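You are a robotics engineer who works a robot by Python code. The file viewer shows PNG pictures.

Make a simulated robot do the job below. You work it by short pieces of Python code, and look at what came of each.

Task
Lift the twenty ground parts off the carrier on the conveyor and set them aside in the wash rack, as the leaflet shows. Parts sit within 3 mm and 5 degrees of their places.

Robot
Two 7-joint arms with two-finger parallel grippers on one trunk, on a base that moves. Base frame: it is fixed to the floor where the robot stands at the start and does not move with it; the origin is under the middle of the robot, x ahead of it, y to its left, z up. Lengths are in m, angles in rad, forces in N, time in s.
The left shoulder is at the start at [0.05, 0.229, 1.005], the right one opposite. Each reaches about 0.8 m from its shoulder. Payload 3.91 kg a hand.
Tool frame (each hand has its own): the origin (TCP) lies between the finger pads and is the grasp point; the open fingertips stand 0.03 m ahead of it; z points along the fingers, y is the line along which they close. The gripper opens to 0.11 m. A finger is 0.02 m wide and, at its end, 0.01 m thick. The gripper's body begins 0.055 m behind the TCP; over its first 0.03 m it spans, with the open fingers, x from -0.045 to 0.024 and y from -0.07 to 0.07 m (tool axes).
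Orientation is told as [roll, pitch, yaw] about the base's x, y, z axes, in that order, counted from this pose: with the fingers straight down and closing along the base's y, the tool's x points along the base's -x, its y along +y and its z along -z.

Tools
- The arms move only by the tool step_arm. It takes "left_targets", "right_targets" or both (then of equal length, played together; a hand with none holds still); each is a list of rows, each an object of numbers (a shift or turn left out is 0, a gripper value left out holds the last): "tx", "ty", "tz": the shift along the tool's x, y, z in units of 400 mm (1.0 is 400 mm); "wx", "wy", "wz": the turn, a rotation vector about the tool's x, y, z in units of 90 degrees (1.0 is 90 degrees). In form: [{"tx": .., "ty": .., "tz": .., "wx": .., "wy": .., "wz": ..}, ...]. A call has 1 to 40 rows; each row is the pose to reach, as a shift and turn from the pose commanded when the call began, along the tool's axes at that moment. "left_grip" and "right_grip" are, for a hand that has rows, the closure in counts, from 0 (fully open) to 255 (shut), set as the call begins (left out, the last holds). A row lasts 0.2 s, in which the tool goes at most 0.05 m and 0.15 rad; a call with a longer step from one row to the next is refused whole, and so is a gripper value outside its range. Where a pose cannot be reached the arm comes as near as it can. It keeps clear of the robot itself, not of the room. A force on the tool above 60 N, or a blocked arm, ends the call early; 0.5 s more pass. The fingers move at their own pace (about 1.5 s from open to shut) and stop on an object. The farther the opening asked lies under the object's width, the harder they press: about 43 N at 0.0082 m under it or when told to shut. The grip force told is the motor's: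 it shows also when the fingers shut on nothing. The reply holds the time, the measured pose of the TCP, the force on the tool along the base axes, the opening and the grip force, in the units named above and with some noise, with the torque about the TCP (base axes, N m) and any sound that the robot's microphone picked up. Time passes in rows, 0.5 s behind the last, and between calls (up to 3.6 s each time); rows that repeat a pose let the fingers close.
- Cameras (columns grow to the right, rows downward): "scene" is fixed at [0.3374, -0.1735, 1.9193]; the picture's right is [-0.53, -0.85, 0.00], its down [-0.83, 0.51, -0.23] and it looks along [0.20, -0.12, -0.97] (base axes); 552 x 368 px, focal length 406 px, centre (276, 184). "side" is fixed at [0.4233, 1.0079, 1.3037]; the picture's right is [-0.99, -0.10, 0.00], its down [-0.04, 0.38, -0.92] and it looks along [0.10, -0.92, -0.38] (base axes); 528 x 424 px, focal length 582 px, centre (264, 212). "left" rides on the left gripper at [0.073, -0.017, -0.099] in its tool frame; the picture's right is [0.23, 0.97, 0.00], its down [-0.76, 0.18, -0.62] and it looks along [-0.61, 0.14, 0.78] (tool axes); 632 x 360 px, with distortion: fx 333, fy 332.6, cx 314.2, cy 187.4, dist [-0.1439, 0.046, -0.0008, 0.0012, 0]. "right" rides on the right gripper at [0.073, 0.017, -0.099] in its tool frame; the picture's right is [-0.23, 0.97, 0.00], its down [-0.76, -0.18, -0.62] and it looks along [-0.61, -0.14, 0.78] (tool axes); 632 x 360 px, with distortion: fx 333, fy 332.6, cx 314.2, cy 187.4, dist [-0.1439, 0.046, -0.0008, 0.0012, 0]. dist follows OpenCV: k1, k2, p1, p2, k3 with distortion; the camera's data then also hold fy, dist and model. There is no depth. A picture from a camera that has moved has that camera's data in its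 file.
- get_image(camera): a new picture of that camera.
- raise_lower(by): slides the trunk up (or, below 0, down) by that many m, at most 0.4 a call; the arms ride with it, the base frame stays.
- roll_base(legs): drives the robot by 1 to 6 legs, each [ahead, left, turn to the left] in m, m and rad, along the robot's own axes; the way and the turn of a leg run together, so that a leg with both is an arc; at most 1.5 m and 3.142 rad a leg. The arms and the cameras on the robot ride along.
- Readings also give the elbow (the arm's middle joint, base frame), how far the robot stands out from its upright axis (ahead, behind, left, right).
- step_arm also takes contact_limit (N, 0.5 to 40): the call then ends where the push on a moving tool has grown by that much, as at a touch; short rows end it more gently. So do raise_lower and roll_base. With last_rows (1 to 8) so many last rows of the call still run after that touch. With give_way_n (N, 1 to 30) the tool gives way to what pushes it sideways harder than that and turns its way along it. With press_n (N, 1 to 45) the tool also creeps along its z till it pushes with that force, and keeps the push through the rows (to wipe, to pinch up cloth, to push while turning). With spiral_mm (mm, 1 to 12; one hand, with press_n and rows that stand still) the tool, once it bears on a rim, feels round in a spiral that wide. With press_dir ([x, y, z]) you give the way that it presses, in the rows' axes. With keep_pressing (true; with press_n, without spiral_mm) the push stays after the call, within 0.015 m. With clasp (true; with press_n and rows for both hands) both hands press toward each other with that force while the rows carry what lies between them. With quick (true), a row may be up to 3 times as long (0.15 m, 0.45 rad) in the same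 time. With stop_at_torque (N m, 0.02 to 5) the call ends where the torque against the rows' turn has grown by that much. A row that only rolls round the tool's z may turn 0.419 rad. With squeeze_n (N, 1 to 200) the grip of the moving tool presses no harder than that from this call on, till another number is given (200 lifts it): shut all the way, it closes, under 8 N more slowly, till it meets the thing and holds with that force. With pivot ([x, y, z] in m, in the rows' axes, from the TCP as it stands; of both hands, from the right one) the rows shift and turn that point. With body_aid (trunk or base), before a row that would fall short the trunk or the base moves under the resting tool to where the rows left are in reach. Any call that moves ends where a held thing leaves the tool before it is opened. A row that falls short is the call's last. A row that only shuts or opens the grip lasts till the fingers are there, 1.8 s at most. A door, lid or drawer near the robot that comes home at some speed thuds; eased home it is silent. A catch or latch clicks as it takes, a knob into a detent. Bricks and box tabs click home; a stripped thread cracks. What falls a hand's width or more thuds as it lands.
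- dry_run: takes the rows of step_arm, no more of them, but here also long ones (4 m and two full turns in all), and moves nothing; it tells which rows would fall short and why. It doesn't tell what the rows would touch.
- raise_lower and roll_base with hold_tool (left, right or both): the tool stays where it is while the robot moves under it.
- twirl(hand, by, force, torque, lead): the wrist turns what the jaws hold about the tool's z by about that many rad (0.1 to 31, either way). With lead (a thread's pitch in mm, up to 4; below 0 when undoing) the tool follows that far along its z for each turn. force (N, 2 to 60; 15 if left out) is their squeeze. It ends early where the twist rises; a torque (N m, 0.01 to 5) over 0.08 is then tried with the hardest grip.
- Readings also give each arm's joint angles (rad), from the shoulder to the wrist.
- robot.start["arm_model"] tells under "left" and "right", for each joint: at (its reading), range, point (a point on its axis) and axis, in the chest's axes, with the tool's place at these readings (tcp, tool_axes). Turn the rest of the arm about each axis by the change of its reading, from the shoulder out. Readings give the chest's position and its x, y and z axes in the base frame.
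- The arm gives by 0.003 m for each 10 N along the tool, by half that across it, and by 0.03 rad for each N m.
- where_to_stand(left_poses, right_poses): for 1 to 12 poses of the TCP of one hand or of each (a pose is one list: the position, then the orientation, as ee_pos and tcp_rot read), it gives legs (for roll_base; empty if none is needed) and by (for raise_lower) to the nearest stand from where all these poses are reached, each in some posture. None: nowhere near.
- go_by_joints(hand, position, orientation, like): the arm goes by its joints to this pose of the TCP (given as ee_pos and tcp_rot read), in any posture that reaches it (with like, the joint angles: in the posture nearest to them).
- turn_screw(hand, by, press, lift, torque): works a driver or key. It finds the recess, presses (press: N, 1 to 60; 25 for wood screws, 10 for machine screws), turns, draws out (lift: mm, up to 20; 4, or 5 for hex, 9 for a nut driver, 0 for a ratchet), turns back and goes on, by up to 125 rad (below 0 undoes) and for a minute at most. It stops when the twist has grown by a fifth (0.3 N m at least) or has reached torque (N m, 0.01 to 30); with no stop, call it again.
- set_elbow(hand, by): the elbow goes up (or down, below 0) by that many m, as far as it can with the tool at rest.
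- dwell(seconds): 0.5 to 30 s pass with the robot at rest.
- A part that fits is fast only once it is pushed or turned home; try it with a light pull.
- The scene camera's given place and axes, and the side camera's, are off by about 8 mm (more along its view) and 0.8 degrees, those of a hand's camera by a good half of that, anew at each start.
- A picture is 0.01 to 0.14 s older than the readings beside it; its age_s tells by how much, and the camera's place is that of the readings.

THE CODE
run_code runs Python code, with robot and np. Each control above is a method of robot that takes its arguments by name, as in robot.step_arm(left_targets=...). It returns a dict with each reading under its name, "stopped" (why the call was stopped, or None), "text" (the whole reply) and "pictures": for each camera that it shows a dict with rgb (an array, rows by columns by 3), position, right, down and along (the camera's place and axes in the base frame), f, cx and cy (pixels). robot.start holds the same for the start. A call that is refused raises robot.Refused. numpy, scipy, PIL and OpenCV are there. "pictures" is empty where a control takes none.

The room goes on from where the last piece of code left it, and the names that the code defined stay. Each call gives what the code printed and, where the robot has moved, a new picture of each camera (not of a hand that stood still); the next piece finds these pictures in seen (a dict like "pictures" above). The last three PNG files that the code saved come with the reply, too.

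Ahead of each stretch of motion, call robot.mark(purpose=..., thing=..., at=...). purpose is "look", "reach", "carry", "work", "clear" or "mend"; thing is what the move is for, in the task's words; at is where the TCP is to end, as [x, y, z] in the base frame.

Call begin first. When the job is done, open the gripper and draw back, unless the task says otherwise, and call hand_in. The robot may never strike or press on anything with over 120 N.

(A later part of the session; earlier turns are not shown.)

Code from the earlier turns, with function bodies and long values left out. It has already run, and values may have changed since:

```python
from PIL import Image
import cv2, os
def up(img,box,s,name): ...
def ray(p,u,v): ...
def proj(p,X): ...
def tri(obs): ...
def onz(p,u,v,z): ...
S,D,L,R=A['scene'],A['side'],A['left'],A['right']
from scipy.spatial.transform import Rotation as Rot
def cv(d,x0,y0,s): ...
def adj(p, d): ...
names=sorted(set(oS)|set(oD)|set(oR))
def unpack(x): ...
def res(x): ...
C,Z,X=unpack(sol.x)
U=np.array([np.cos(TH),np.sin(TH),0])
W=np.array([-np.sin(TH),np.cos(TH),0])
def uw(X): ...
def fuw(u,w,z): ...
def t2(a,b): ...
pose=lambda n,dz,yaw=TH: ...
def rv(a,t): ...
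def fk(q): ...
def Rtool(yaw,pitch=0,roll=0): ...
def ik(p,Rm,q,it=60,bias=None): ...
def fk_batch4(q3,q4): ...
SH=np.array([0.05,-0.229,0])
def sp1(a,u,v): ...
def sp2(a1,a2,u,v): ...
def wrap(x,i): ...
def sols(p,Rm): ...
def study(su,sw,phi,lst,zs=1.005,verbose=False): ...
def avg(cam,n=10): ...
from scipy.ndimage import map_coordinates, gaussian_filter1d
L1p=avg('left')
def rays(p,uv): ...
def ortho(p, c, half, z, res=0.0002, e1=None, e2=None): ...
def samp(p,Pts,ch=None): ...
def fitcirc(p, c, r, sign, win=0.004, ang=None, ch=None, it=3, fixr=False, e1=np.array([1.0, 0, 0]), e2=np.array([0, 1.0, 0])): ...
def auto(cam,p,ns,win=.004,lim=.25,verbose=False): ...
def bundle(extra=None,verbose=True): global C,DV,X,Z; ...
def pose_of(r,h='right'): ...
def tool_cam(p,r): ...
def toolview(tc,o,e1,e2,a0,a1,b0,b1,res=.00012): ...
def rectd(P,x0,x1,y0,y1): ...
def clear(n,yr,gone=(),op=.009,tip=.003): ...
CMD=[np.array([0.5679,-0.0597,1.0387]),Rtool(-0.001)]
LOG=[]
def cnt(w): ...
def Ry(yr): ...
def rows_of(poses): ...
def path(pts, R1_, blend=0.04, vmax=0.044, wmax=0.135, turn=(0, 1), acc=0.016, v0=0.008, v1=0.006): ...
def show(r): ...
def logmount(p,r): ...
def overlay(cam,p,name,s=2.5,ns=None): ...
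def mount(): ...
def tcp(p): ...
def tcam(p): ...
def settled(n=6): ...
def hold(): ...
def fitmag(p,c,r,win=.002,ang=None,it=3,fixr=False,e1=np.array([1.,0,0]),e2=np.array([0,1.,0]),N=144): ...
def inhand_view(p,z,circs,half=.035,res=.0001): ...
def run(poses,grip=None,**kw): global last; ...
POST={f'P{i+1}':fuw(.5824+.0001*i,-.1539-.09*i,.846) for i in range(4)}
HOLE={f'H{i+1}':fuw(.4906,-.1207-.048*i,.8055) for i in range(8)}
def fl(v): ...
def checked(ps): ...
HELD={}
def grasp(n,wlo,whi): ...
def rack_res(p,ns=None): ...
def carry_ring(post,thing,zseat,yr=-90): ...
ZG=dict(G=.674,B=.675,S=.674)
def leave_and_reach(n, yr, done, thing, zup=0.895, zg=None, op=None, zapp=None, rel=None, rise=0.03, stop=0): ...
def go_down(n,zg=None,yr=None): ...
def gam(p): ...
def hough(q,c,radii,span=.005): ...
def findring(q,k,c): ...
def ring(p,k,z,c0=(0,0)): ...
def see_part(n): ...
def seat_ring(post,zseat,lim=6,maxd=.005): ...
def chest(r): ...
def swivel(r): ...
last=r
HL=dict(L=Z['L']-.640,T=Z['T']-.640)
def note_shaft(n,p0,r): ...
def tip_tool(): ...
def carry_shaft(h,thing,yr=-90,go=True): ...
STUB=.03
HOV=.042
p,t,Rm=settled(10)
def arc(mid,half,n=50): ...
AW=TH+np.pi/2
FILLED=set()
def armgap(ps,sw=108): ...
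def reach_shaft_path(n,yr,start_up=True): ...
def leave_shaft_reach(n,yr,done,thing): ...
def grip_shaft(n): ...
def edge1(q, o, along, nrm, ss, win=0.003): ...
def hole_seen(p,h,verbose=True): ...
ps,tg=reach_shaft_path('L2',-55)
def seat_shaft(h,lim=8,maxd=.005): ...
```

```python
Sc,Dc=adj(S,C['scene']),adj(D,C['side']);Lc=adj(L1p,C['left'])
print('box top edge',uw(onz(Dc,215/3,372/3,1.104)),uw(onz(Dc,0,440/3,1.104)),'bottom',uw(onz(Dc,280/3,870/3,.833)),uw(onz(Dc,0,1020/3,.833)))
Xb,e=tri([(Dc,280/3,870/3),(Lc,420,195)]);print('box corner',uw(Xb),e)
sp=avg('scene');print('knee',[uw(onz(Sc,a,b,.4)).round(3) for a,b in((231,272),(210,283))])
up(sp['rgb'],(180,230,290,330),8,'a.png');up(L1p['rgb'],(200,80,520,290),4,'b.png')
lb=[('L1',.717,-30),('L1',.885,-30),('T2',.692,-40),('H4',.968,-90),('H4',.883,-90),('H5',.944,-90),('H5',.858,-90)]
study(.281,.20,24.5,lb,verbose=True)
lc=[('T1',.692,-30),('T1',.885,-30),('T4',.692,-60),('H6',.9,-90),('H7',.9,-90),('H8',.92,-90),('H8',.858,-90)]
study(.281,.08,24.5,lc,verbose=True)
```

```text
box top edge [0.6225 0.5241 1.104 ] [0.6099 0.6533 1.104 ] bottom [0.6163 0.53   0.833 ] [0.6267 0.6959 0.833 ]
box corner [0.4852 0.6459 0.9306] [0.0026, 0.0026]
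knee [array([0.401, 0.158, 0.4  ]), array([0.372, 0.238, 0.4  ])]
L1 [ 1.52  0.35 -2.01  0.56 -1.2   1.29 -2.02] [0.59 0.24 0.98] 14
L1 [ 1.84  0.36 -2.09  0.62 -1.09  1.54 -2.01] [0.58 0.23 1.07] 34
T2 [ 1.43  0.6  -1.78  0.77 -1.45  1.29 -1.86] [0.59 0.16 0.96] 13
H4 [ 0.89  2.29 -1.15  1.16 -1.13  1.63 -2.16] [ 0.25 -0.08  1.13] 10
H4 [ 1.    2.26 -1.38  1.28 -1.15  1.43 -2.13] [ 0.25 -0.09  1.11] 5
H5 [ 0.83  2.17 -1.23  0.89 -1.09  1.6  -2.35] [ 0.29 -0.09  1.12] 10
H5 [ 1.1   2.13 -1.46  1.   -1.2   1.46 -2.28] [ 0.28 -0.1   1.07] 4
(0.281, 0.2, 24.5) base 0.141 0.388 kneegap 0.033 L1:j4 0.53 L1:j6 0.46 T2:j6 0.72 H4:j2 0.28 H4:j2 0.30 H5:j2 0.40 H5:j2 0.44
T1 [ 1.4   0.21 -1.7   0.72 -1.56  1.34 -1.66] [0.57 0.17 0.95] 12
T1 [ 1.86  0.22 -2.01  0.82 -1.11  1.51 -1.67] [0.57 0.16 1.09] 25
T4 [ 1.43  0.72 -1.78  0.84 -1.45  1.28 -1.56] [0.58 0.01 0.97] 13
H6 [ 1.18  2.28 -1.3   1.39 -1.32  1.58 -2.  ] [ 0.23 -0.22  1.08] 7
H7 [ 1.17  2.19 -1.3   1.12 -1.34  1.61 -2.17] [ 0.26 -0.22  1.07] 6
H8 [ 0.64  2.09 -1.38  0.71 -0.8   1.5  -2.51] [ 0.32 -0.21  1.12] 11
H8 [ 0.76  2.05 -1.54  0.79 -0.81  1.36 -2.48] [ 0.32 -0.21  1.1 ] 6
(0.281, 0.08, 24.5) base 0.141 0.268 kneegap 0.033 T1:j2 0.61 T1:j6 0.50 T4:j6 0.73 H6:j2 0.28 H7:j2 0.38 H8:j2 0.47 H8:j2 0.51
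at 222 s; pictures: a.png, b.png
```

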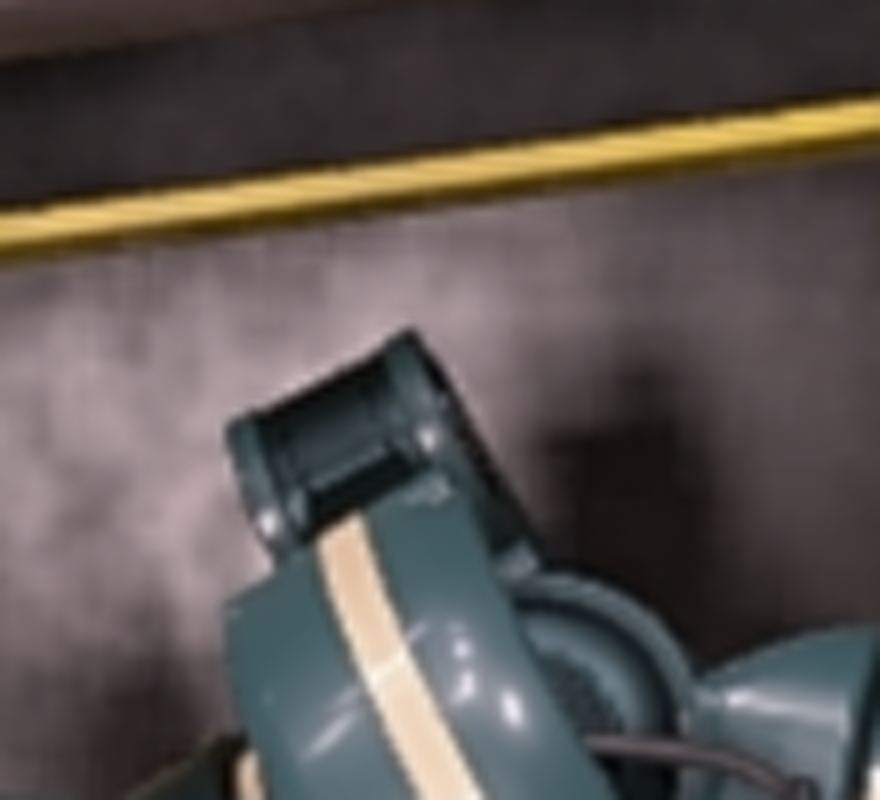

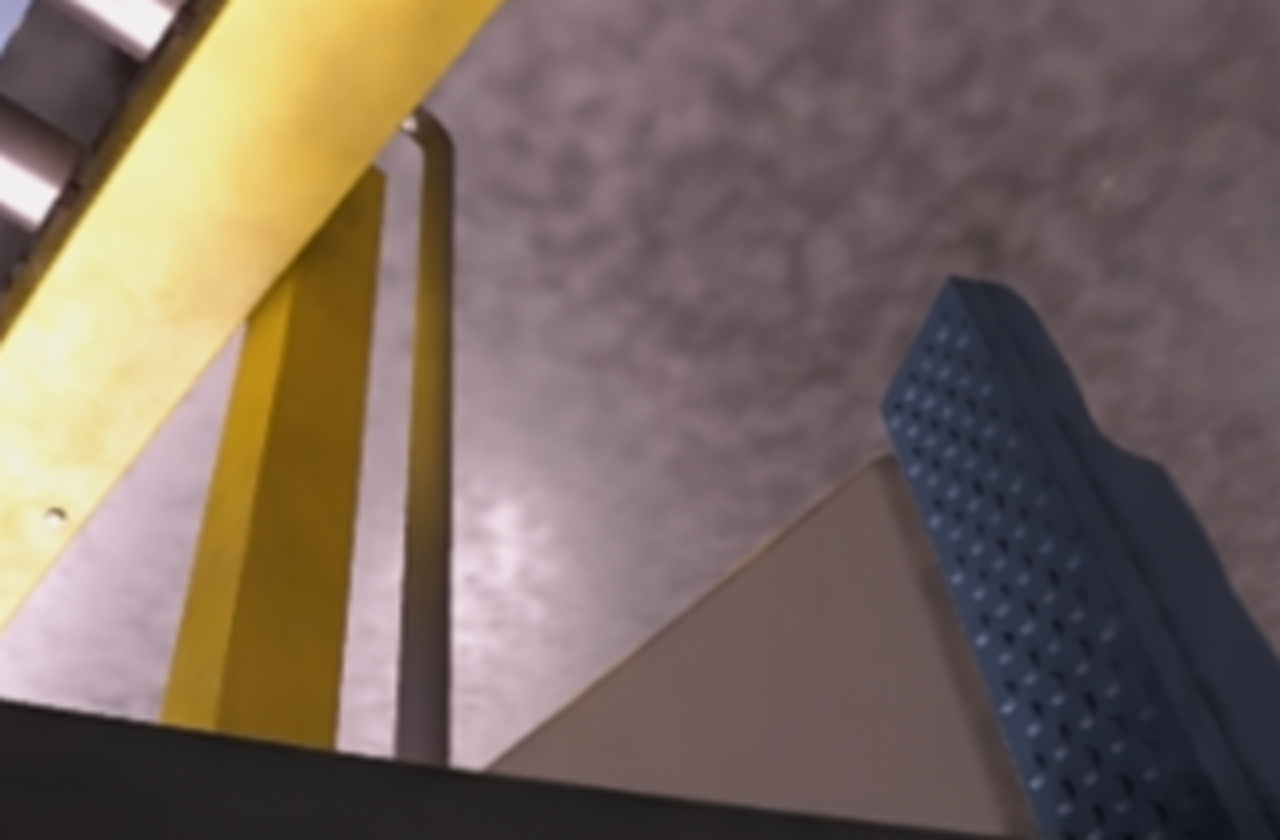

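```python
ps=path([np.r_[CMD[0][:2],.955],fuw(.66,.05,.95)],Ry(-70),blend=.022,turn=(.4,1),v1=.012)
n_=len(ps);s_=np.arange(1,n_+1)/n_;s_=s_*s_*(3-2*s_);dl=-.12*U+[0,0,-.07]
lrows=[dict(tx=float(-dl[0]*s/.4),ty=float(dl[1]*s/.4),tz=float(-dl[2]*s/.4)) for s in s_]
tx=robot.dry_run(right_targets=rows_of(ps),left_targets=lrows)['text'];print(n_,tx,armgap(ps));assert 'short' not in tx
robot.mark(purpose='clear',thing='long pinion shaft',at=fl(ps[-1][0]))
run(hold(),cnt(.030))
r=run(ps,left_targets=lrows)
print('left',uw(np.array(r['left_ee_pos'])),r['left_tcp_rot'],uw(np.array(r['left_elbow'])),r['stands out'])
```

```text
9 every row is in reach (np.float64(0.046), array([ 0.48, -0.17,  1.01]), array([ 0.49, -0.17,  0.89]))
 t 222.3 n 1 uwz [ 0.4908 -0.1196  0.8846] err [ 0.9  0.3 -0.3] rot [-1. -3.  3.] F [-0.3, -0.5, -0.4] w 0.0303 g 0.0 q [ 1.26  2.27 -1.18  2.28 -1.32  1.56 -1.1 ] elb [ 0.22 -0.24  1.07]
 t 225.0 n 9 uwz [0.6605 0.0521 0.9483] err [ 0.5  2.1 -1.7] rot [-3.  7.  0.] F [0.2, 0.8, -0.1] w 0.0303 g 0.0 q [ 1.46  1.27 -1.03  1.8  -1.5   2.01 -0.95] elb [ 0.49 -0.16  1.01]
left [0.3368 0.5054 0.9853] [0.0, 0.0, 0.003] [0.1772 0.7523 1.1167] [0.459, 0.295, 0.503, 0.585]
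at 225 s; pictures: scene, right, left, side
```

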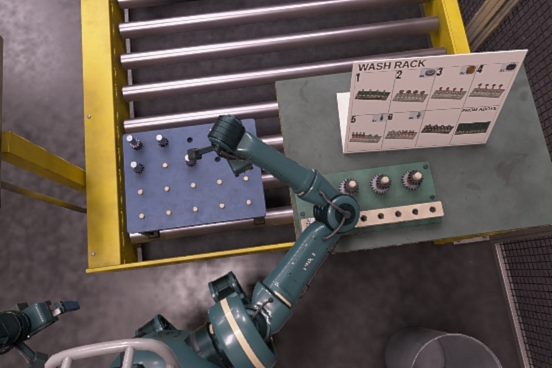

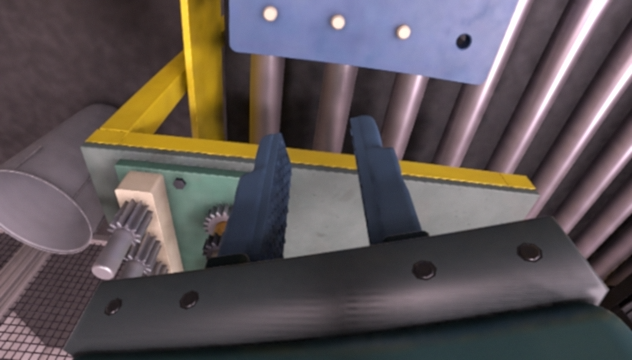

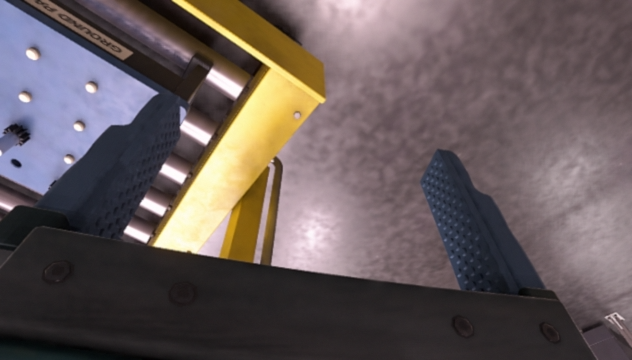

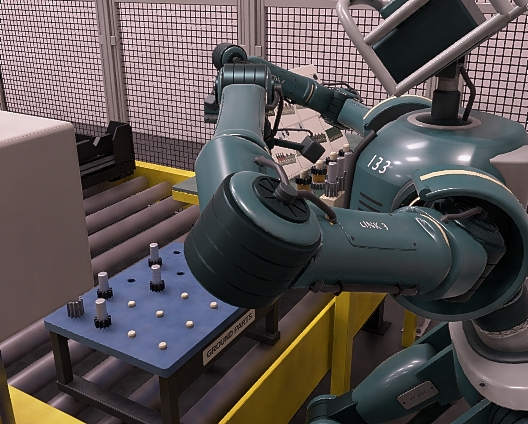

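```python
def step(du,dw):
    global last
    d=fuw(du,dw,0);b0=np.array(last['robot x, y, heading']);ch0=np.array(last['chest position'])
    Rh=Rot.from_euler('z',b0[2]).as_matrix();dl=Rh.T@d
    r=robot.roll_base(legs=[[float(dl[0]),float(dl[1]),0.0]]);last=r;LOG.append(r);b1=np.array(r['robot x, y, heading'])
    dR=Rot.from_euler('z',b1[2]-b0[2]).as_matrix();CMD[0]=np.r_[b1[:2],0]+dR@(CMD[0]-np.r_[b0[:2],0]);CMD[1]=dR@CMD[1]
    print(' base',r['stopped'],b1,'moved',uw(np.r_[b1[:2]-b0[:2],0]),'tcp err',(uw(pose_of(r)[0]-CMD[0])*1e3).round(1),'left',uw(np.array(r['left_ee_pos'])),r['left_force'],r['time_s'])
    assert r['stopped'] is None
CMD[0]=CMD[0]+fuw(.0003,.001,-.001)
robot.mark(purpose='reach',thing='long pinion shaft',at=fl(np.r_[X['L1'][:2],ZG['L']]))
step(.0165,.132)
ps,tg=reach_shaft_path('L1',-35,start_up=False);checked(ps+[(tg-[0,0,.046],Ry(-35))]);print(armgap(ps))
r=run(ps);assert r['stopped'] is None
p,t,Rm,c,r_,e=see_part('L1');print(uw(c),uw(X['L1']),r_,e,uw(t))
```

```text
base None [0.2889 0.283  0.007 ] moved [0.0151 0.1347 0.    ] tcp err [-1.  -7.6 -1.3] left [0.3536 0.6357 0.9848] [-0.2, 0.3, 0.7] 226.8
(np.float64(0.087), array([ 0.52, -0.02,  1.01]), array([ 0.49, -0.12,  0.89]))
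 t 229.6 n 12 uwz [0.839  0.3838 0.7611] err [ 1.  -7.9 -1.9] rot [-3.  5. -7.] F [-0.1, -0.1, -0.4] w 0.0303 g 0.1 q [ 1.41  0.42 -1.41  0.69 -1.74  1.52 -1.84] elb [0.59 0.21 0.97]
[0.836  0.3907 0.7224] [0.8379 0.3918 0.7224] 0.008935832762429943 0.09138939990199106 [0.8359 0.3833 0.7608]
at 230 s; pictures: scene, right, left, side
```

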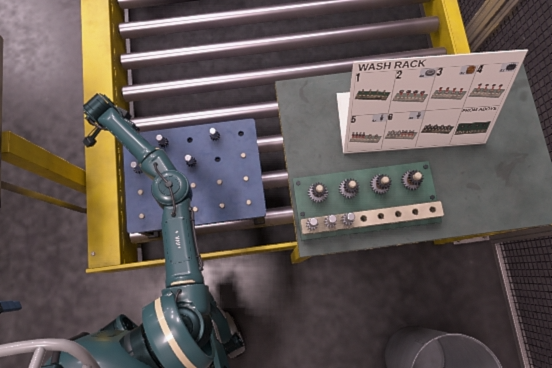

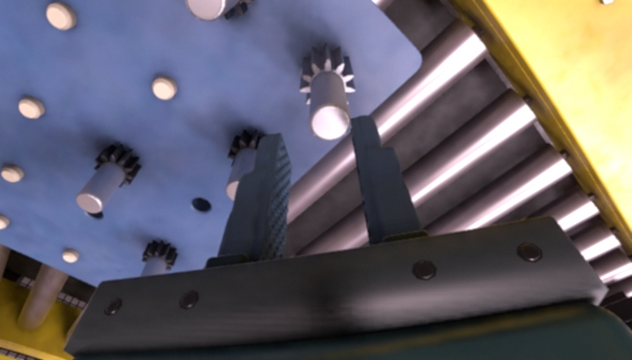

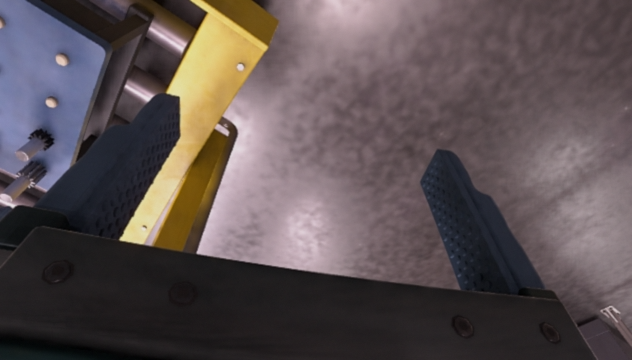

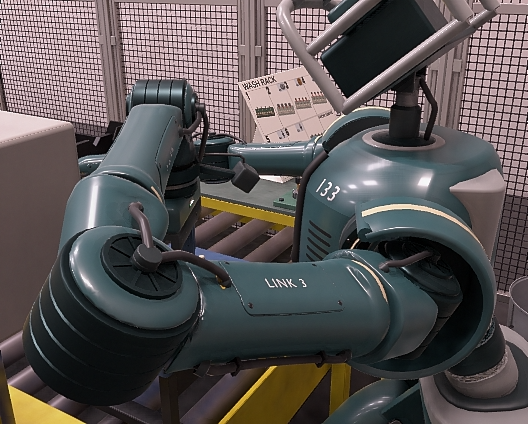

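```python
CMD[0]=CMD[0]+fuw(-.0005,-.008,-.0015);CMD[1]=Rot.from_euler('z',-.009).as_matrix()@CMD[1]
def go_down(n,zg=None,yr=None):
    p,t,Rm,c,r_,e=see_part(n);assert e<.15 and np.linalg.norm(c-X[n])<.004,(c-X[n],e)
    zg=zg or ZG[n[0]];tm=.5*(t+pose_of(last)[0]);d=c-t;d[2]=0;c0=CMD[0].copy();xy=(c0+d)[:2];dz=c0[2]-tm[2]
    print('  corr',(uw(d)*1e3).round(1),round(dz*1e3,1));big=np.linalg.norm(d)>.004
    r=run(path([np.r_[xy,c0[2]-(.006 if big else .015)],np.r_[xy,zg+dz]],CMD[1] if yr is None else Ry(yr),blend=.005 if big else .008,vmax=.011 if big else .018,v0=.004 if big else .008,v1=.004,turn=(0,.55)));assert r['stopped'] is None
grip_shaft('L1')
```

```text
corr [0.  7.3 0. ] 0.5
 t 230.9 n 5 uwz [0.8382 0.3902 0.7159] err [ 0.7 -0.9 -1.6] rot [-3.  5.  2.] F [0.0, -0.7, 0.3] w 0.0303 g 0.1 q [ 1.35  0.36 -1.42  0.58 -1.74  1.44 -1.88] elb [0.59 0.23 0.95]
 t 231.7 n 1 uwz [0.8381 0.3903 0.7158] err [ 0.7 -0.8 -1.7] rot [-2.  3.  2.] F [-0.4, 0.6, 0.0] w 0.0195 g 43.3 q [ 1.35  0.36 -1.42  0.58 -1.74  1.44 -1.88] elb [0.59 0.23 0.95]
  before [ 0.0003  0.0005 -0.0057] in hand [ 0.0003 -0.0003 -0.0057] 0.00914 axis [0.0015 0.     1.    ]
at 232 s; pictures: scene, right, side
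```

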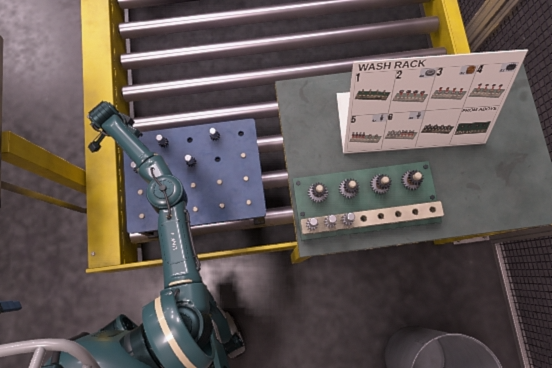

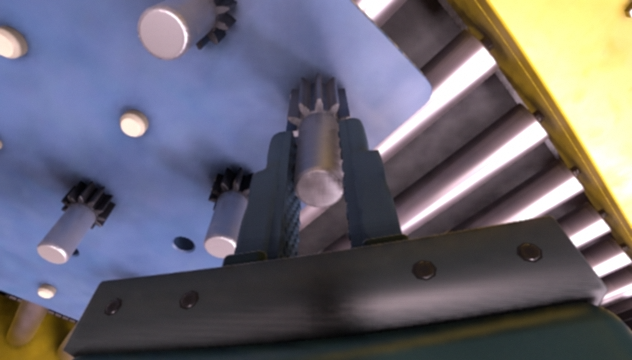

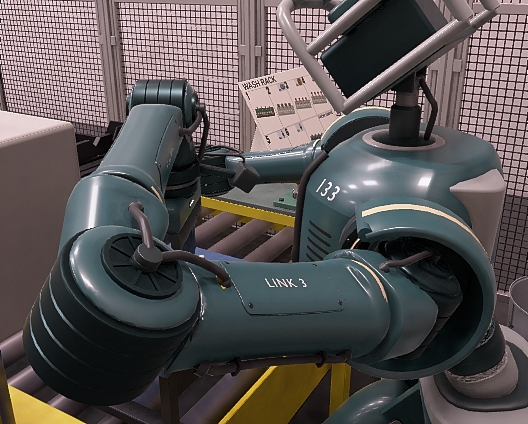

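```python
def heldgap(ps):
    k=HELD['n'][0];z0=HELD['c'][2];zb=z0+HL[k];mine=[(.0165,z0+.045,zb),(.008,zb,zb+.03),(.028,-.055,.028)]
    ob=[]
    for h in FILLED:
        top=.8055+(HL['L'] if int(h[1])<5 else HL['T']);ob+=[(h,HOLE[h],.01,top),(h,HOLE[h],.0165,top-.045)]
    for n in POST: ob+=[(n,POST[n],.0095,.846),(n,POST[n],.0215,.829)]
    best=(9,);pp=[CMD[0]]+[t for t,_ in ps]
    for a,b in zip(pp[:-1],pp[1:]):
        for s in np.linspace(0,1,5):
            t=a+s*(b-a)
            for r1,_,lo in mine:
                for n,o,r2,top in ob:
                    g=np.hypot(max(np.linalg.norm((t-o)[:2])-r1-r2,0),max(t[2]-lo-top,0))
                    if g<best[0]: best=(round(g,4),n,r1,uw(t).round(3))
    return best
def carry_shaft(h,thing,yr=-90):
    k=HELD['n'][0];zb=HELD['c'][2]+HL[k];c0=CMD[0].copy();tp=tip_tool()
    tg=np.r_[(HOLE[h]-Ry(yr)@[tp[0],tp[1],0])[:2],.8055+zb+HOV];ztr=.866+STUB+zb;w=uw(tg)[1]
    pts=[c0+[0,0,.16],fuw(.61,min(-.01,uw(c0)[1]-.06),ztr)];bl=[.09,.09]
    if w<-.3: pts.append(fuw(.555,-.26,ztr));bl.append(.04)
    pts.append(fuw(.55 if w>-.35 else .525,w+.012,ztr));bl.append(.03)
    pts.append(tg+[0,0,.02]);bl.append(.015)
    ps=path(pts+[tg],Ry(yr),blend=bl,turn=(.2,.8),v0=.005,acc=.011);checked(ps);g=heldgap(ps);print('  gaps',g,armgap(ps,95));assert g[0]>.0085
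    robot.mark(purpose='carry',thing=thing,at=fl(np.r_[tg[:2],.8055+zb]))
    r=run(ps);assert r['stopped'] is None
carry_shaft('H4','long pinion shaft');p=avg('right',6);hole_seen(p,'H4');overlay('right',p,'a.png',ns=[n for n in names if n[0] in 'HPs'])
```

```text
gaps (np.float64(0.0133), 'H3', 0.028, array([ 0.491, -0.265,  0.924])) (np.float64(0.104), array([ 0.46, -0.07,  1.06]), array([ 0.49, -0.12,  0.89]))
 t 237.5 n 25 uwz [ 0.4934 -0.2656  0.9282] err [ 2.5 -0.4  4. ] rot [-7.  6.  4.] F [-0.2, 0.6, -2.6] w 0.0195 g 43.3 q [ 1.18  2.27 -1.25  1.3  -1.35  1.65 -2.06] elb [ 0.24 -0.11  1.09]
  edges -1.3 1.1 arc [-0.5 -1.5] 0.09 holes [('H4', array([-1.2, -1.4]), np.float64(0.14))]
at 237 s; pictures: scene, right, side, a.png
```

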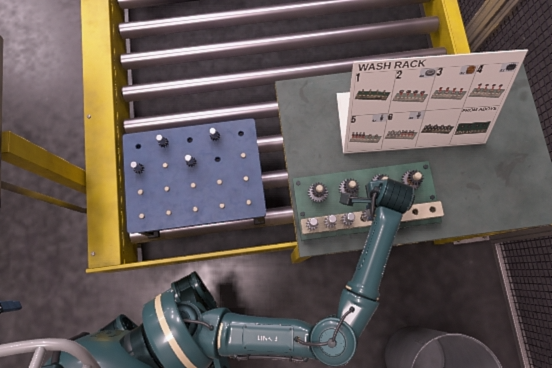

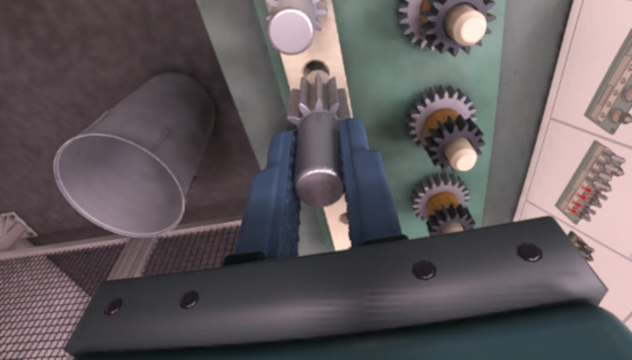

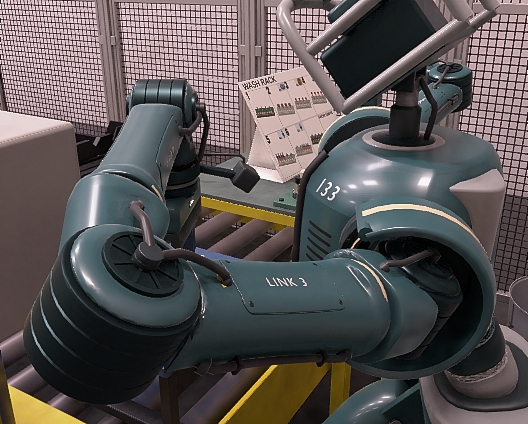

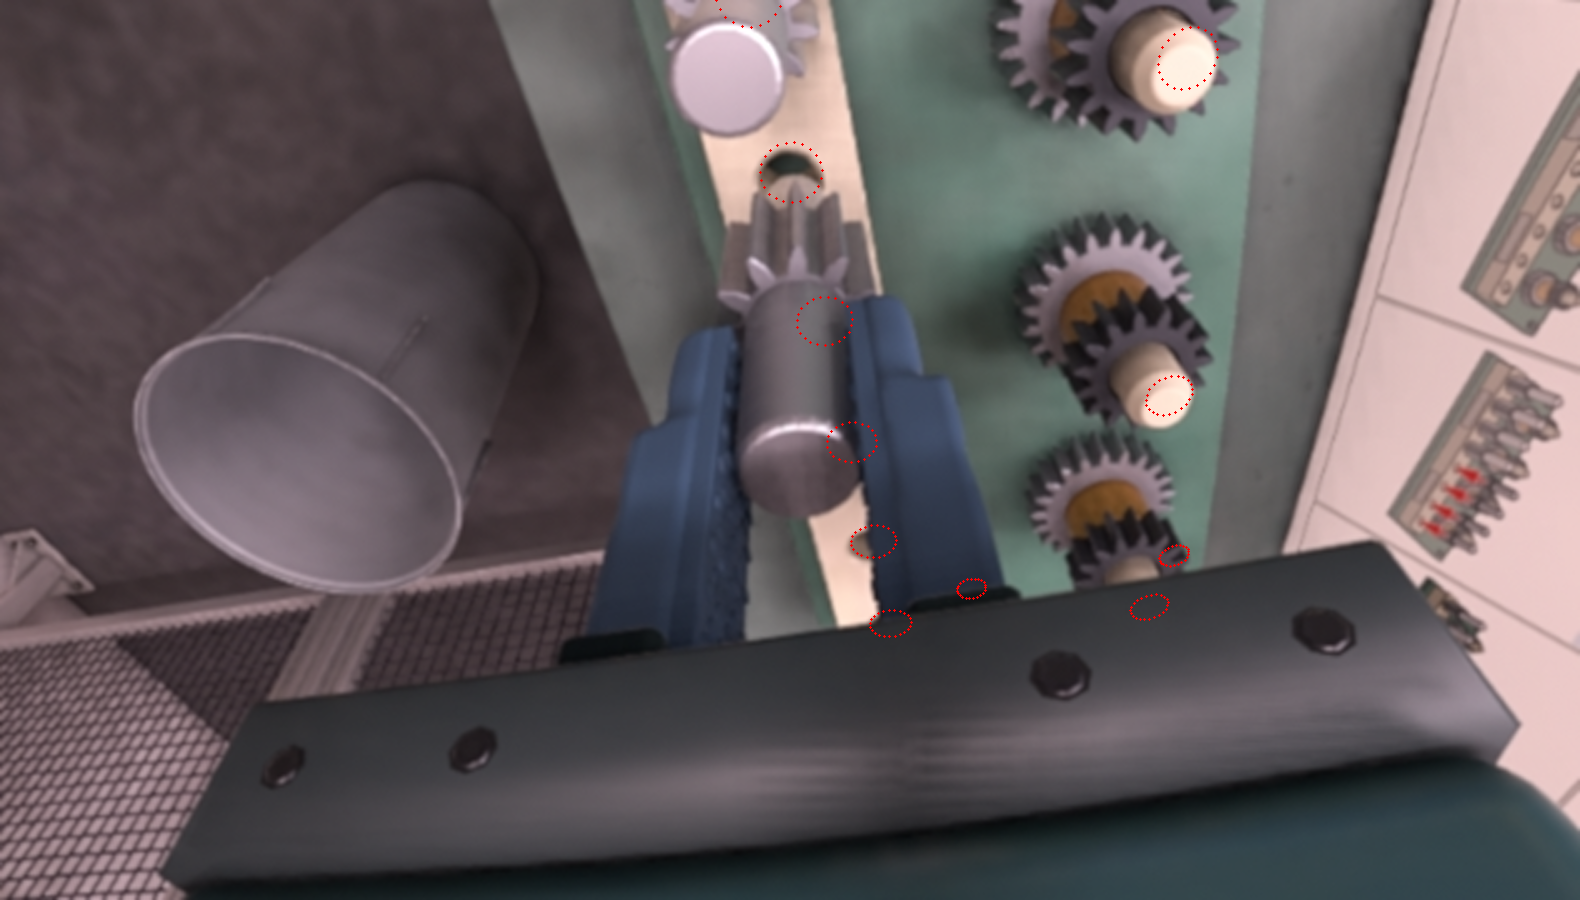

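```python
seat_shaft('H4')
```

```text
edges -1.3 1.1 arc [-0.5 -1.5] 0.08 holes [('H4', array([-1.2, -1.3]), np.float64(0.1))]
  top [ 0.0006 -0.0003 -0.0057] stub [ 0.0007 -0.0003  0.1057] 0.06 tip model [ 0.0004 -0.0003  0.0967] corr [-1.8  1.   0. ]
 t 240.3 n 9 uwz [ 0.4908 -0.2647  0.8817] err [ 1.7 -0.6 -0.5] rot [-8.  5.  4.] F [-0.2, -0.4, 0.2] w 0.0195 g 42.7 q [ 1.25  2.27 -1.38  1.35 -1.37  1.56 -2.05] elb [ 0.24 -0.11  1.08]
  STOP: stopped in row 9 (right hand): the force on the tool changed by as much as was asked; the commanded pose now l
  teeth at 0.8052 want .8055; top in hand [ 0.0006 -0.0003 -0.0057] torque [0.02, -0.03, 0.0]
at 240 s; pictures: scene, right, side
```

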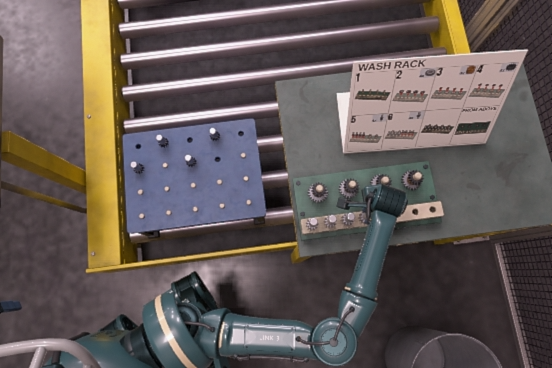

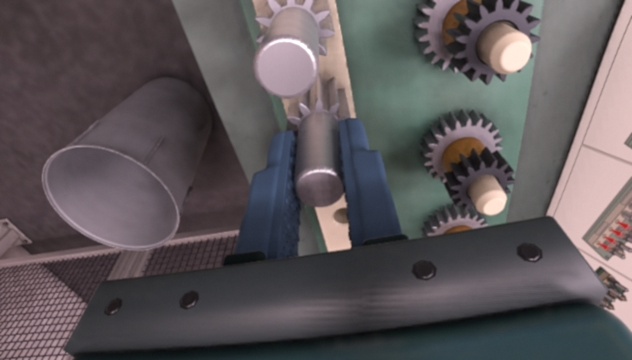

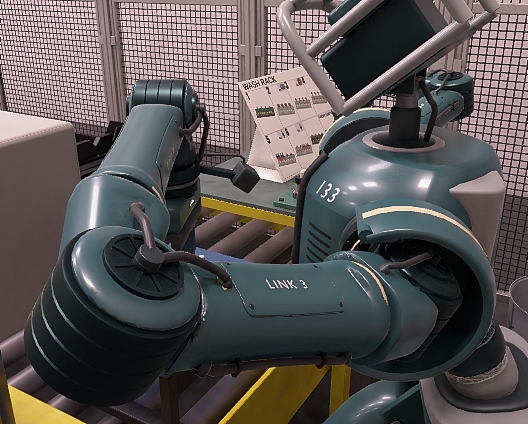

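```python
CMD[1]=Rot.from_rotvec([-.0045,.0035,.002]).as_matrix()@CMD[1];CMD[0]=CMD[0]+fuw(.001,-.0005,-.001)
def hole_seen(p,h,verbose=True):
    q=adj(p,C['right']);i=int(h[1]);H=HOLE[h];ss=np.linspace(.004,.022,25)
    a,ea=edge1(q,H+.0202*U,W,U,ss);b,eb=edge1(q,H-.0202*U,W,-U,ss)
    if abs(a+b)<.0007 and eb<.0003: du=(a-b)/2
    else: du=a+.0001;eb=0
    c,r_,e=fitcirc(q,H+du*U,.0085,1,.0025,ang=arc(AW,50),fixr=True);d=uw(c-H)[:2]
    th=arc(AW,40,30);D_=np.c_[np.cos(th),np.sin(th),0*th];rr=np.linspace(-.0028,.0028,57)
    v=samp(q,H+du*U+.0085*D_[:,None]+rr[None,:,None]*W);g=gaussian_filter1d(v,2,axis=1,order=1,mode='nearest');ew=rr[g.argmax(1)];dw=np.median(ew)
    out=[(h,np.array([du,dw]),max(ea,eb,np.median(abs(ew-dw))*.7)*1e3)]
    if verbose: print('  edges',round(a*1e3,2),round(b*1e3,2),'arc',(d*1e3).round(1),round(e,2),'holes',[(n,(d*1e3).round(1),round(e,2)) for n,d,e in out])
    return out
def hole_pic(p,h):
    hs=hole_seen(p,h);q=adj(p,C['right']);im=ortho(q,HOLE[h],.027,.8055,.00008);m=im.shape[0]/2
    for t_ in np.linspace(0,6.283,40): cv2.circle(im,(int(m+(.0085*np.cos(t_)-hs[0][1][1])/.00008),int(m+(.0085*np.sin(t_)-hs[0][1][0])/.00008)),1,(0,255,0),-1)
    zb=HELD['c'][2]+HL[HELD['n'][0]];i2=inhand_view(p,zb+.029,[(HELD['c'],.008)],.027,.00008);n_=min(len(im),len(i2))
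    Image.fromarray(np.hstack([im[:n_],i2[:n_]])).save('a.png')
leave_shaft_reach('T2',-50,'long pinion shaft','short pinion shaft')
grip_shaft('T2');HOV=.044;carry_shaft('H5','short pinion shaft');hole_pic(avg('right',8),'H5')
```

```text
arm gap (np.float64(0.057), array([ 0.45, -0.07,  1.01]), array([ 0.49, -0.12,  0.89]))
 t 240.8 n 1 uwz [ 0.4908 -0.2647  0.8817] err [ 0.7 -0.1  0.5] rot [-3.  1.  2.] F [0.6, 0.3, -0.1] w 0.0305 g 0.1 q [ 1.25  2.27 -1.39  1.35 -1.37  1.56 -2.05] elb [ 0.23 -0.11  1.07]
 t 246.0 n 23 uwz [0.84   0.3073 0.737 ] err [ 1.8  0.2 -1. ] rot [3. 2. 0.] F [-0.3, 0.0, 0.4] w 0.0305 g 0.0 q [ 1.31  0.63 -1.3   0.87 -1.8   1.52 -1.63] elb [0.58 0.14 0.95]
  corr [-1.7  0.2  0. ] 0.6
 t 247.2 n 4 uwz [0.8378 0.3061 0.6934] err [ 1.3 -1.2  0.8] rot [3. 2. 0.] F [0.0, -1.7, -0.5] w 0.0305 g 0.0 q [ 1.24  0.6  -1.31  0.8  -1.81  1.44 -1.66] elb [0.58 0.15 0.93]
 t 248.0 n 1 uwz [0.8377 0.3062 0.6934] err [ 1.2 -1.1  0.8] rot [3. 2. 2.] F [0.4, -0.1, -0.3] w 0.0194 g 43.0 q [ 1.24  0.6  -1.31  0.8  -1.81  1.44 -1.66] elb [0.58 0.15 0.93]
  before [-0.0005 -0.0002 -0.0045] in hand [-0.0005 -0.0002 -0.0045] 0.00923 axis [-0.0037  0.      1.    ]
  gaps (np.float64(0.0088), 'H4', 0.028, array([ 0.493, -0.311,  0.915])) (np.float64(0.088), array([ 0.48, -0.05,  1.04]), array([ 0.49, -0.12,  0.89]))
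 t 253.4 n 25 uwz [ 0.4923 -0.3142  0.9027] err [ 1.4 -2.2  0.3] rot [-0.  2.  0.] F [0.0, 0.5, -2.2] w 0.0194 g 43.2 q [ 1.24  2.16 -1.32  1.04 -1.4   1.64 -2.23] elb [ 0.27 -0.11  1.07]
  edges 0.2 -0.5 arc [ 1.1 -0.1] 0.11 holes [('H5', array([ 0.3, -0.3]), np.float64(0.14))]
at 253 s; pictures: scene, right, side, a.png
```

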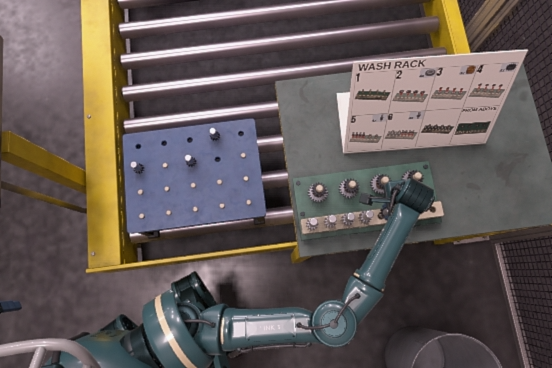

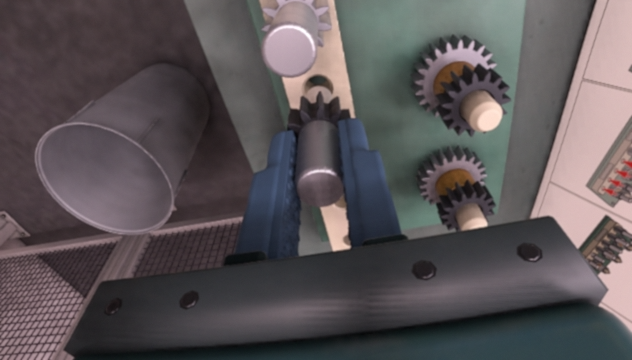

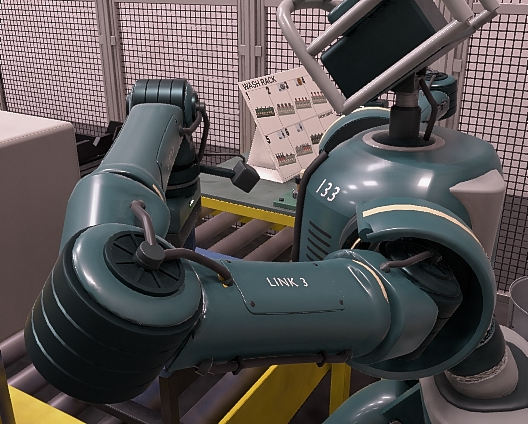

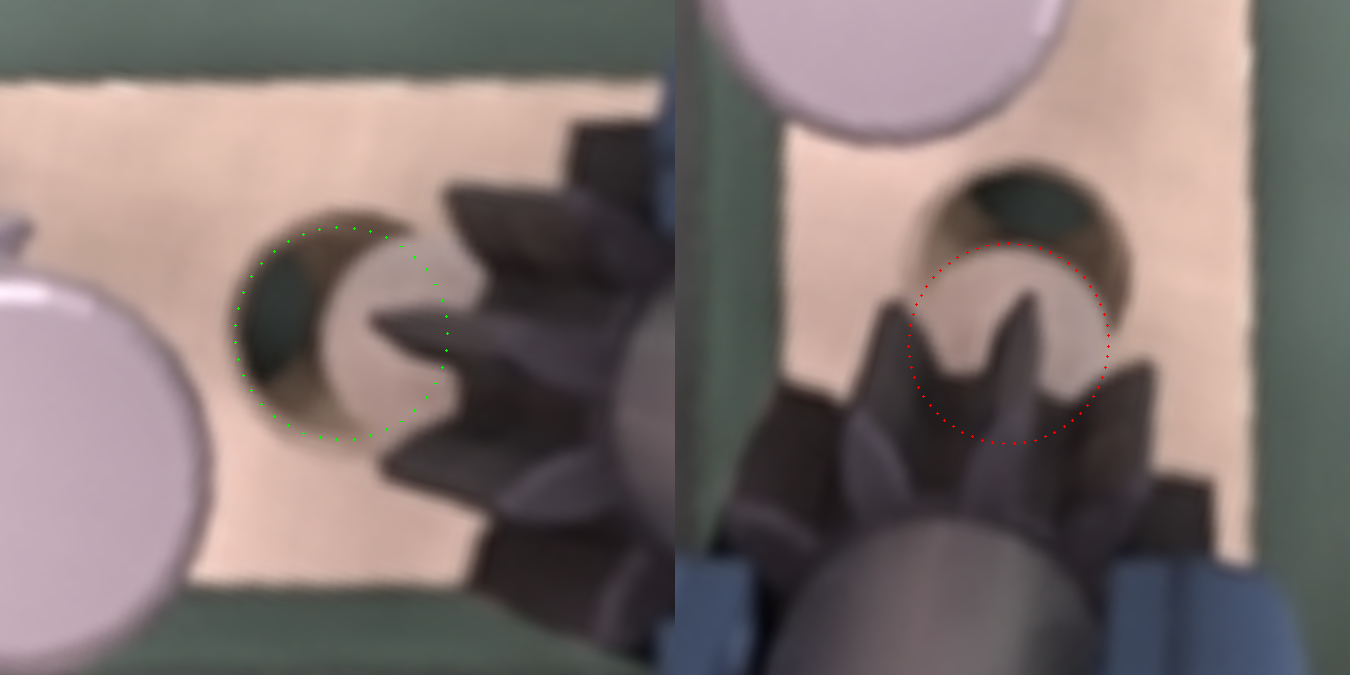

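```python
seat_shaft('H5')
```

```text
edges 0.2 -0.4 arc [ 1.1 -0.1] 0.15 holes [('H5', array([ 0.3, -0.3]), np.float64(0.14))]
  top [-0.0003 -0.0002 -0.0045] stub [-0.0007 -0.0002  0.0819] 0.04 tip model [-0.0008 -0.0003  0.0729] corr [-0.7  0.9  0. ]
 t 256.2 n 9 uwz [ 0.4907 -0.3124  0.8579] err [ 0.6 -1.3 -1.4] rot [-3.  1.  0.] F [-0.5, 0.1, -0.3] w 0.0194 g 43.2 q [ 1.31  2.16 -1.47  1.08 -1.39  1.54 -2.22] elb [ 0.26 -0.12  1.05]
  STOP: stopped in row 9 (right hand): the force on the tool changed by as much as was asked; the commanded pose now l
  teeth at 0.8057 want .8055; top in hand [-0.0003 -0.0002 -0.0045] torque [0.01, -0.02, 0.0]
at 256 s; pictures: scene, right, side
```

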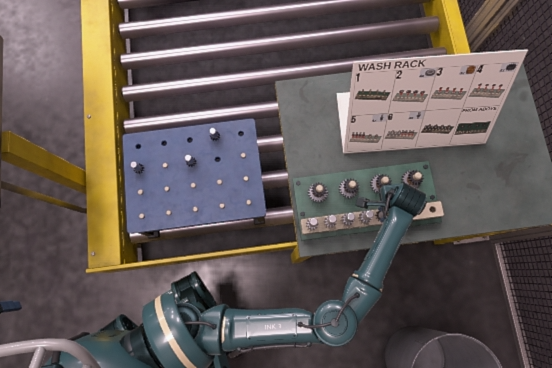

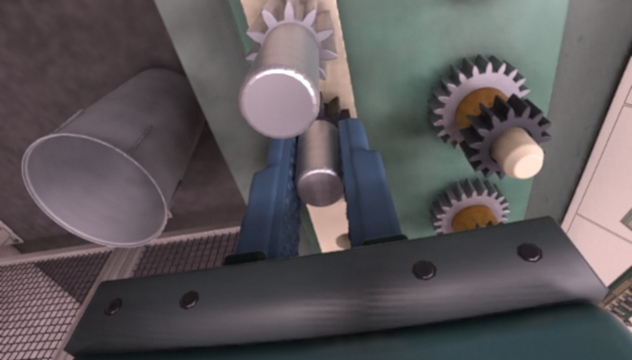

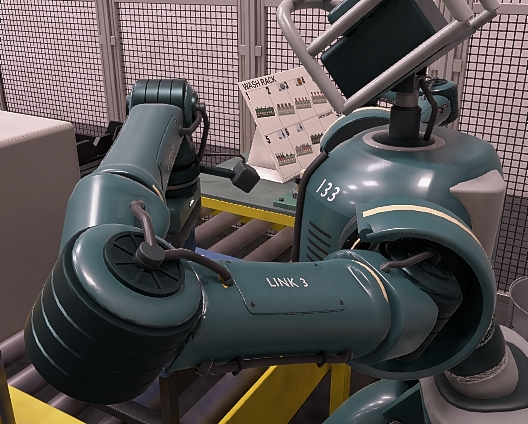

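```python
leave_shaft_reach('T1',-45,'short pinion shaft','short pinion shaft')
grip_shaft('T1')
B_,Rb=chest(last);sh=uw(B_+Rb@SH);print('shoulder',sh)
zb=HELD['c'][2]+HL['T'];ztr=.866+STUB+zb;c0=CMD[0].copy()
ps=path([c0+[0,0,.15],fuw(.68,.2,ztr)],Ry(-65),blend=.08,turn=(.3,1),v0=.005,acc=.011,v1=.012);checked(ps)
robot.mark(purpose='carry',thing='short pinion shaft',at=fl(np.r_[HOLE['H6'][:2],.8055+zb]))
r=run(ps);assert r['stopped'] is None
print(armgap([(CMD[0],CMD[1])]))
pre=pose_of(r);ch0=chest(r);R0_=CMD[1].copy();t0_=CMD[0].copy()
step(0.0,float(.075-sh[1]))
ch1=chest(last);dR=ch1[1]@ch0[1].T;print('chest moved',uw(ch1[0]-ch0[0]),Rot.from_matrix(dR).as_rotvec(),'shoulder',uw(ch1[0]+ch1[1]@SH))
p,t,Rm=settled(4);print(uw(t-CMD[0])*1e3,Rot.from_matrix(Rm@CMD[1].T).as_rotvec()*1e3,ring(p,'T',HELD['c'][2]))
```

```text
arm gap (np.float64(0.056), array([ 0.47, -0.06,  1.  ]), array([ 0.49, -0.12,  0.89]))
 t 256.7 n 1 uwz [ 0.4911 -0.3125  0.8571] err [ 1.  -1.5 -2.2] rot [-3.  1.  0.] F [-0.4, 0.2, 0.3] w 0.0303 g 0.1 q [ 1.31  2.16 -1.47  1.08 -1.39  1.53 -2.22] elb [ 0.26 -0.12  1.05]
 t 262.2 n 25 uwz [0.7609 0.3916 0.7356] err [ 0.9 -0.  -2.4] rot [1. 4. 3.] F [0.3, 0.4, -0.5] w 0.0303 g 0.1 q [ 1.3   0.62 -1.4   1.22 -1.78  1.51 -1.34] elb [0.59 0.15 0.95]
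  corr [-1.3 -0.1  0. ] 2.4
 t 263.5 n 4 uwz [0.7591 0.3911 0.6933] err [ 0.3 -0.4 -1.1] rot [1. 4. 3.] F [0.6, -0.3, 0.8] w 0.0303 g 0.0 q [ 1.24  0.6  -1.42  1.17 -1.81  1.43 -1.36] elb [0.58 0.15 0.93]
 t 264.2 n 1 uwz [0.7592 0.3909 0.6933] err [ 0.4 -0.6 -1.1] rot [2. 2. 3.] F [0.0, -0.8, -1.0] w 0.0191 g 43.6 q [ 1.24  0.6  -1.42  1.18 -1.81  1.43 -1.36] elb [0.58 0.15 0.93]
  before [-0.0001  0.0003 -0.0038] in hand [ 0.0002 -0.0003 -0.0038] 0.00915 axis [-0.0015  0.      1.    ]
shoulder [0.2885 0.1907 1.0145]
 t 267.0 n 12 uwz [0.6815 0.1984 0.9477] err [ 1.5 -1.6 -1.9] rot [-0.  1.  2.] F [-0.4, -0.6, -3.1] w 0.0191 g 43.0 q [ 1.57  1.24 -1.17  1.79 -1.48  1.96 -1.01] elb [ 0.51 -0.02  1.02]
(np.float64(0.087), array([ 0.52, -0.02,  1.01]), array([ 0.49, -0.12,  0.89]))
 base None [0.2416 0.1758 0.005 ] moved [ 0.0012 -0.1176  0.    ] tcp err [ 1.   3.4 -1.3] left [0.3535 0.5227 0.9847] [0.3, -0.4, -1.3] 268.7
chest moved [-0.0013 -0.115  -0.0005] [-0.0003  0.0002  0.    ] shoulder [0.2872 0.0757 1.014 ]
[ 0.1339  4.639  -1.0683] [-0.0733  0.8604  4.3796] (array([ 0.0001, -0.0004, -0.0038]), np.float64(0.009300264505936313), 0.054893344846349244)
at 269 s; pictures: scene, right, left, side
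```

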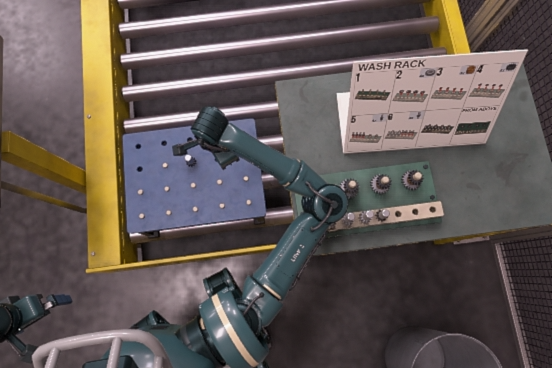

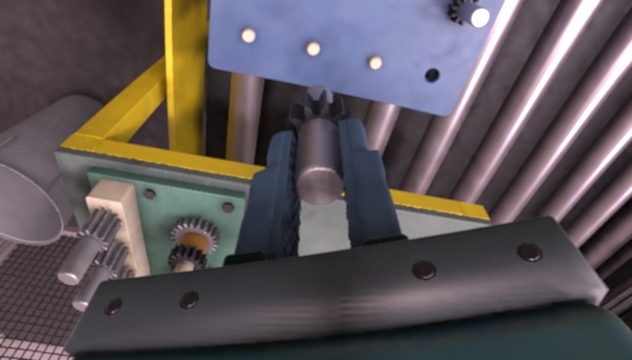

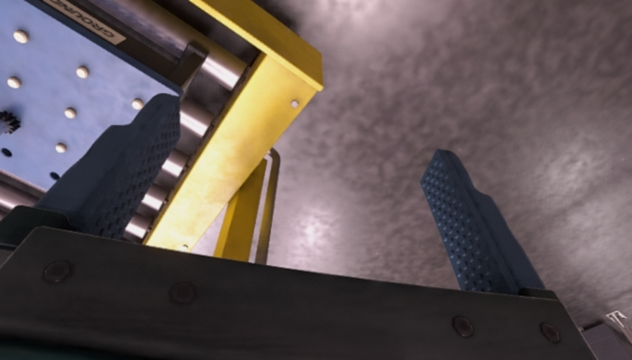

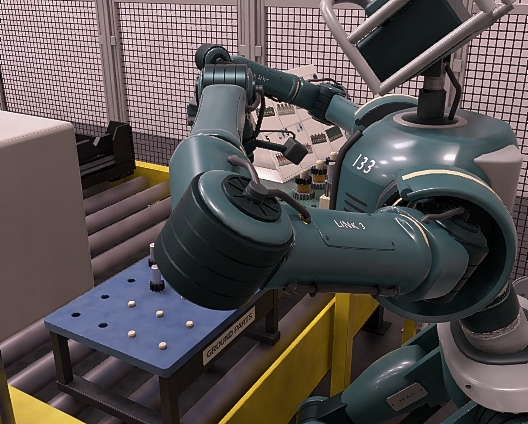

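```python
CMD[0]=CMD[0]+fuw(.0003,.0042,-.0012);CMD[1]=Rot.from_euler('z',.002).as_matrix()@CMD[1]
def carry_shaft(h,thing,yr=-90,lift=True):
    k=HELD['n'][0];zb=HELD['c'][2]+HL[k];c0=CMD[0].copy();tp=tip_tool()
    tg=np.r_[(HOLE[h]-Ry(yr)@[tp[0],tp[1],0])[:2],.8055+zb+HOV];ztr=.866+STUB+zb;w=uw(tg)[1]
    pts=[c0+[0,0,.16]] if lift else [];bl=[.09] if lift else []
    pts+=[fuw(.60,-.06,ztr),fuw(.548,-.26,ztr),fuw(.535,w+.012,ztr),tg+[0,0,.02]];bl+=[.09,.05,.03,.015]
    ps=path(pts+[tg],Ry(yr),blend=bl,turn=(.2 if lift else 0,.7),v0=.005 if lift else .01,acc=.011);checked(ps);g=heldgap(ps);print('  gaps',g,armgap(ps,95));assert g[0]>.0085
    robot.mark(purpose='carry',thing=thing,at=fl(np.r_[tg[:2],.8055+zb]))
    r=run(ps);assert r['stopped'] is None
carry_shaft('H6','short pinion shaft',lift=False);hole_pic(avg('right',8),'H6');seat_shaft('H6')
```

```text
gaps (np.float64(0.0158), 'H5', 0.028, array([ 0.491, -0.361,  0.903])) (np.float64(0.097), array([ 0.47, -0.17,  1.06]), array([ 0.49, -0.17,  0.89]))
 t 272.3 n 16 uwz [ 0.4923 -0.3622  0.9054] err [ 1.4 -1.6  2.3] rot [2. 5. 0.] F [0.1, -0.2, -2.2] w 0.0191 g 43.0 q [ 1.25  2.29 -1.32  1.42 -1.37  1.61 -1.99] elb [ 0.23 -0.22  1.08]
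  edges 0.3 -0.3 arc [ 0.5 -1.9] 0.08 holes [('H6', array([ 0.3, -1.8]), np.float64(0.1))]
  edges 0.3 -0.3 arc [ 0.5 -1.9] 0.07 holes [('H6', array([ 0.3, -1.8]), np.float64(0.1))]
  top [ 0.0002 -0.0004 -0.0038] stub [-0.     -0.0002  0.0826] 0.04 tip model [-0.0001 -0.0003  0.0736] corr [-0.1  0.9  0. ]
 t 275.1 n 9 uwz [ 0.4914 -0.3622  0.8587] err [ 0.7 -2.5 -1.3] rot [0. 0. 1.] F [-0.3, -0.8, 0.8] w 0.0191 g 43.5 q [ 1.32  2.28 -1.47  1.45 -1.4   1.51 -1.98] elb [ 0.23 -0.22  1.06]
  STOP: stopped in row 9 (right hand): the force on the tool changed by as much as was asked; the commanded pose now l
  teeth at 0.8058 want .8055; top in hand [ 0.0002 -0.0004 -0.0038] torque [0.01, -0.02, 0.0]
at 275 s; pictures: scene, right, side, a.png
```

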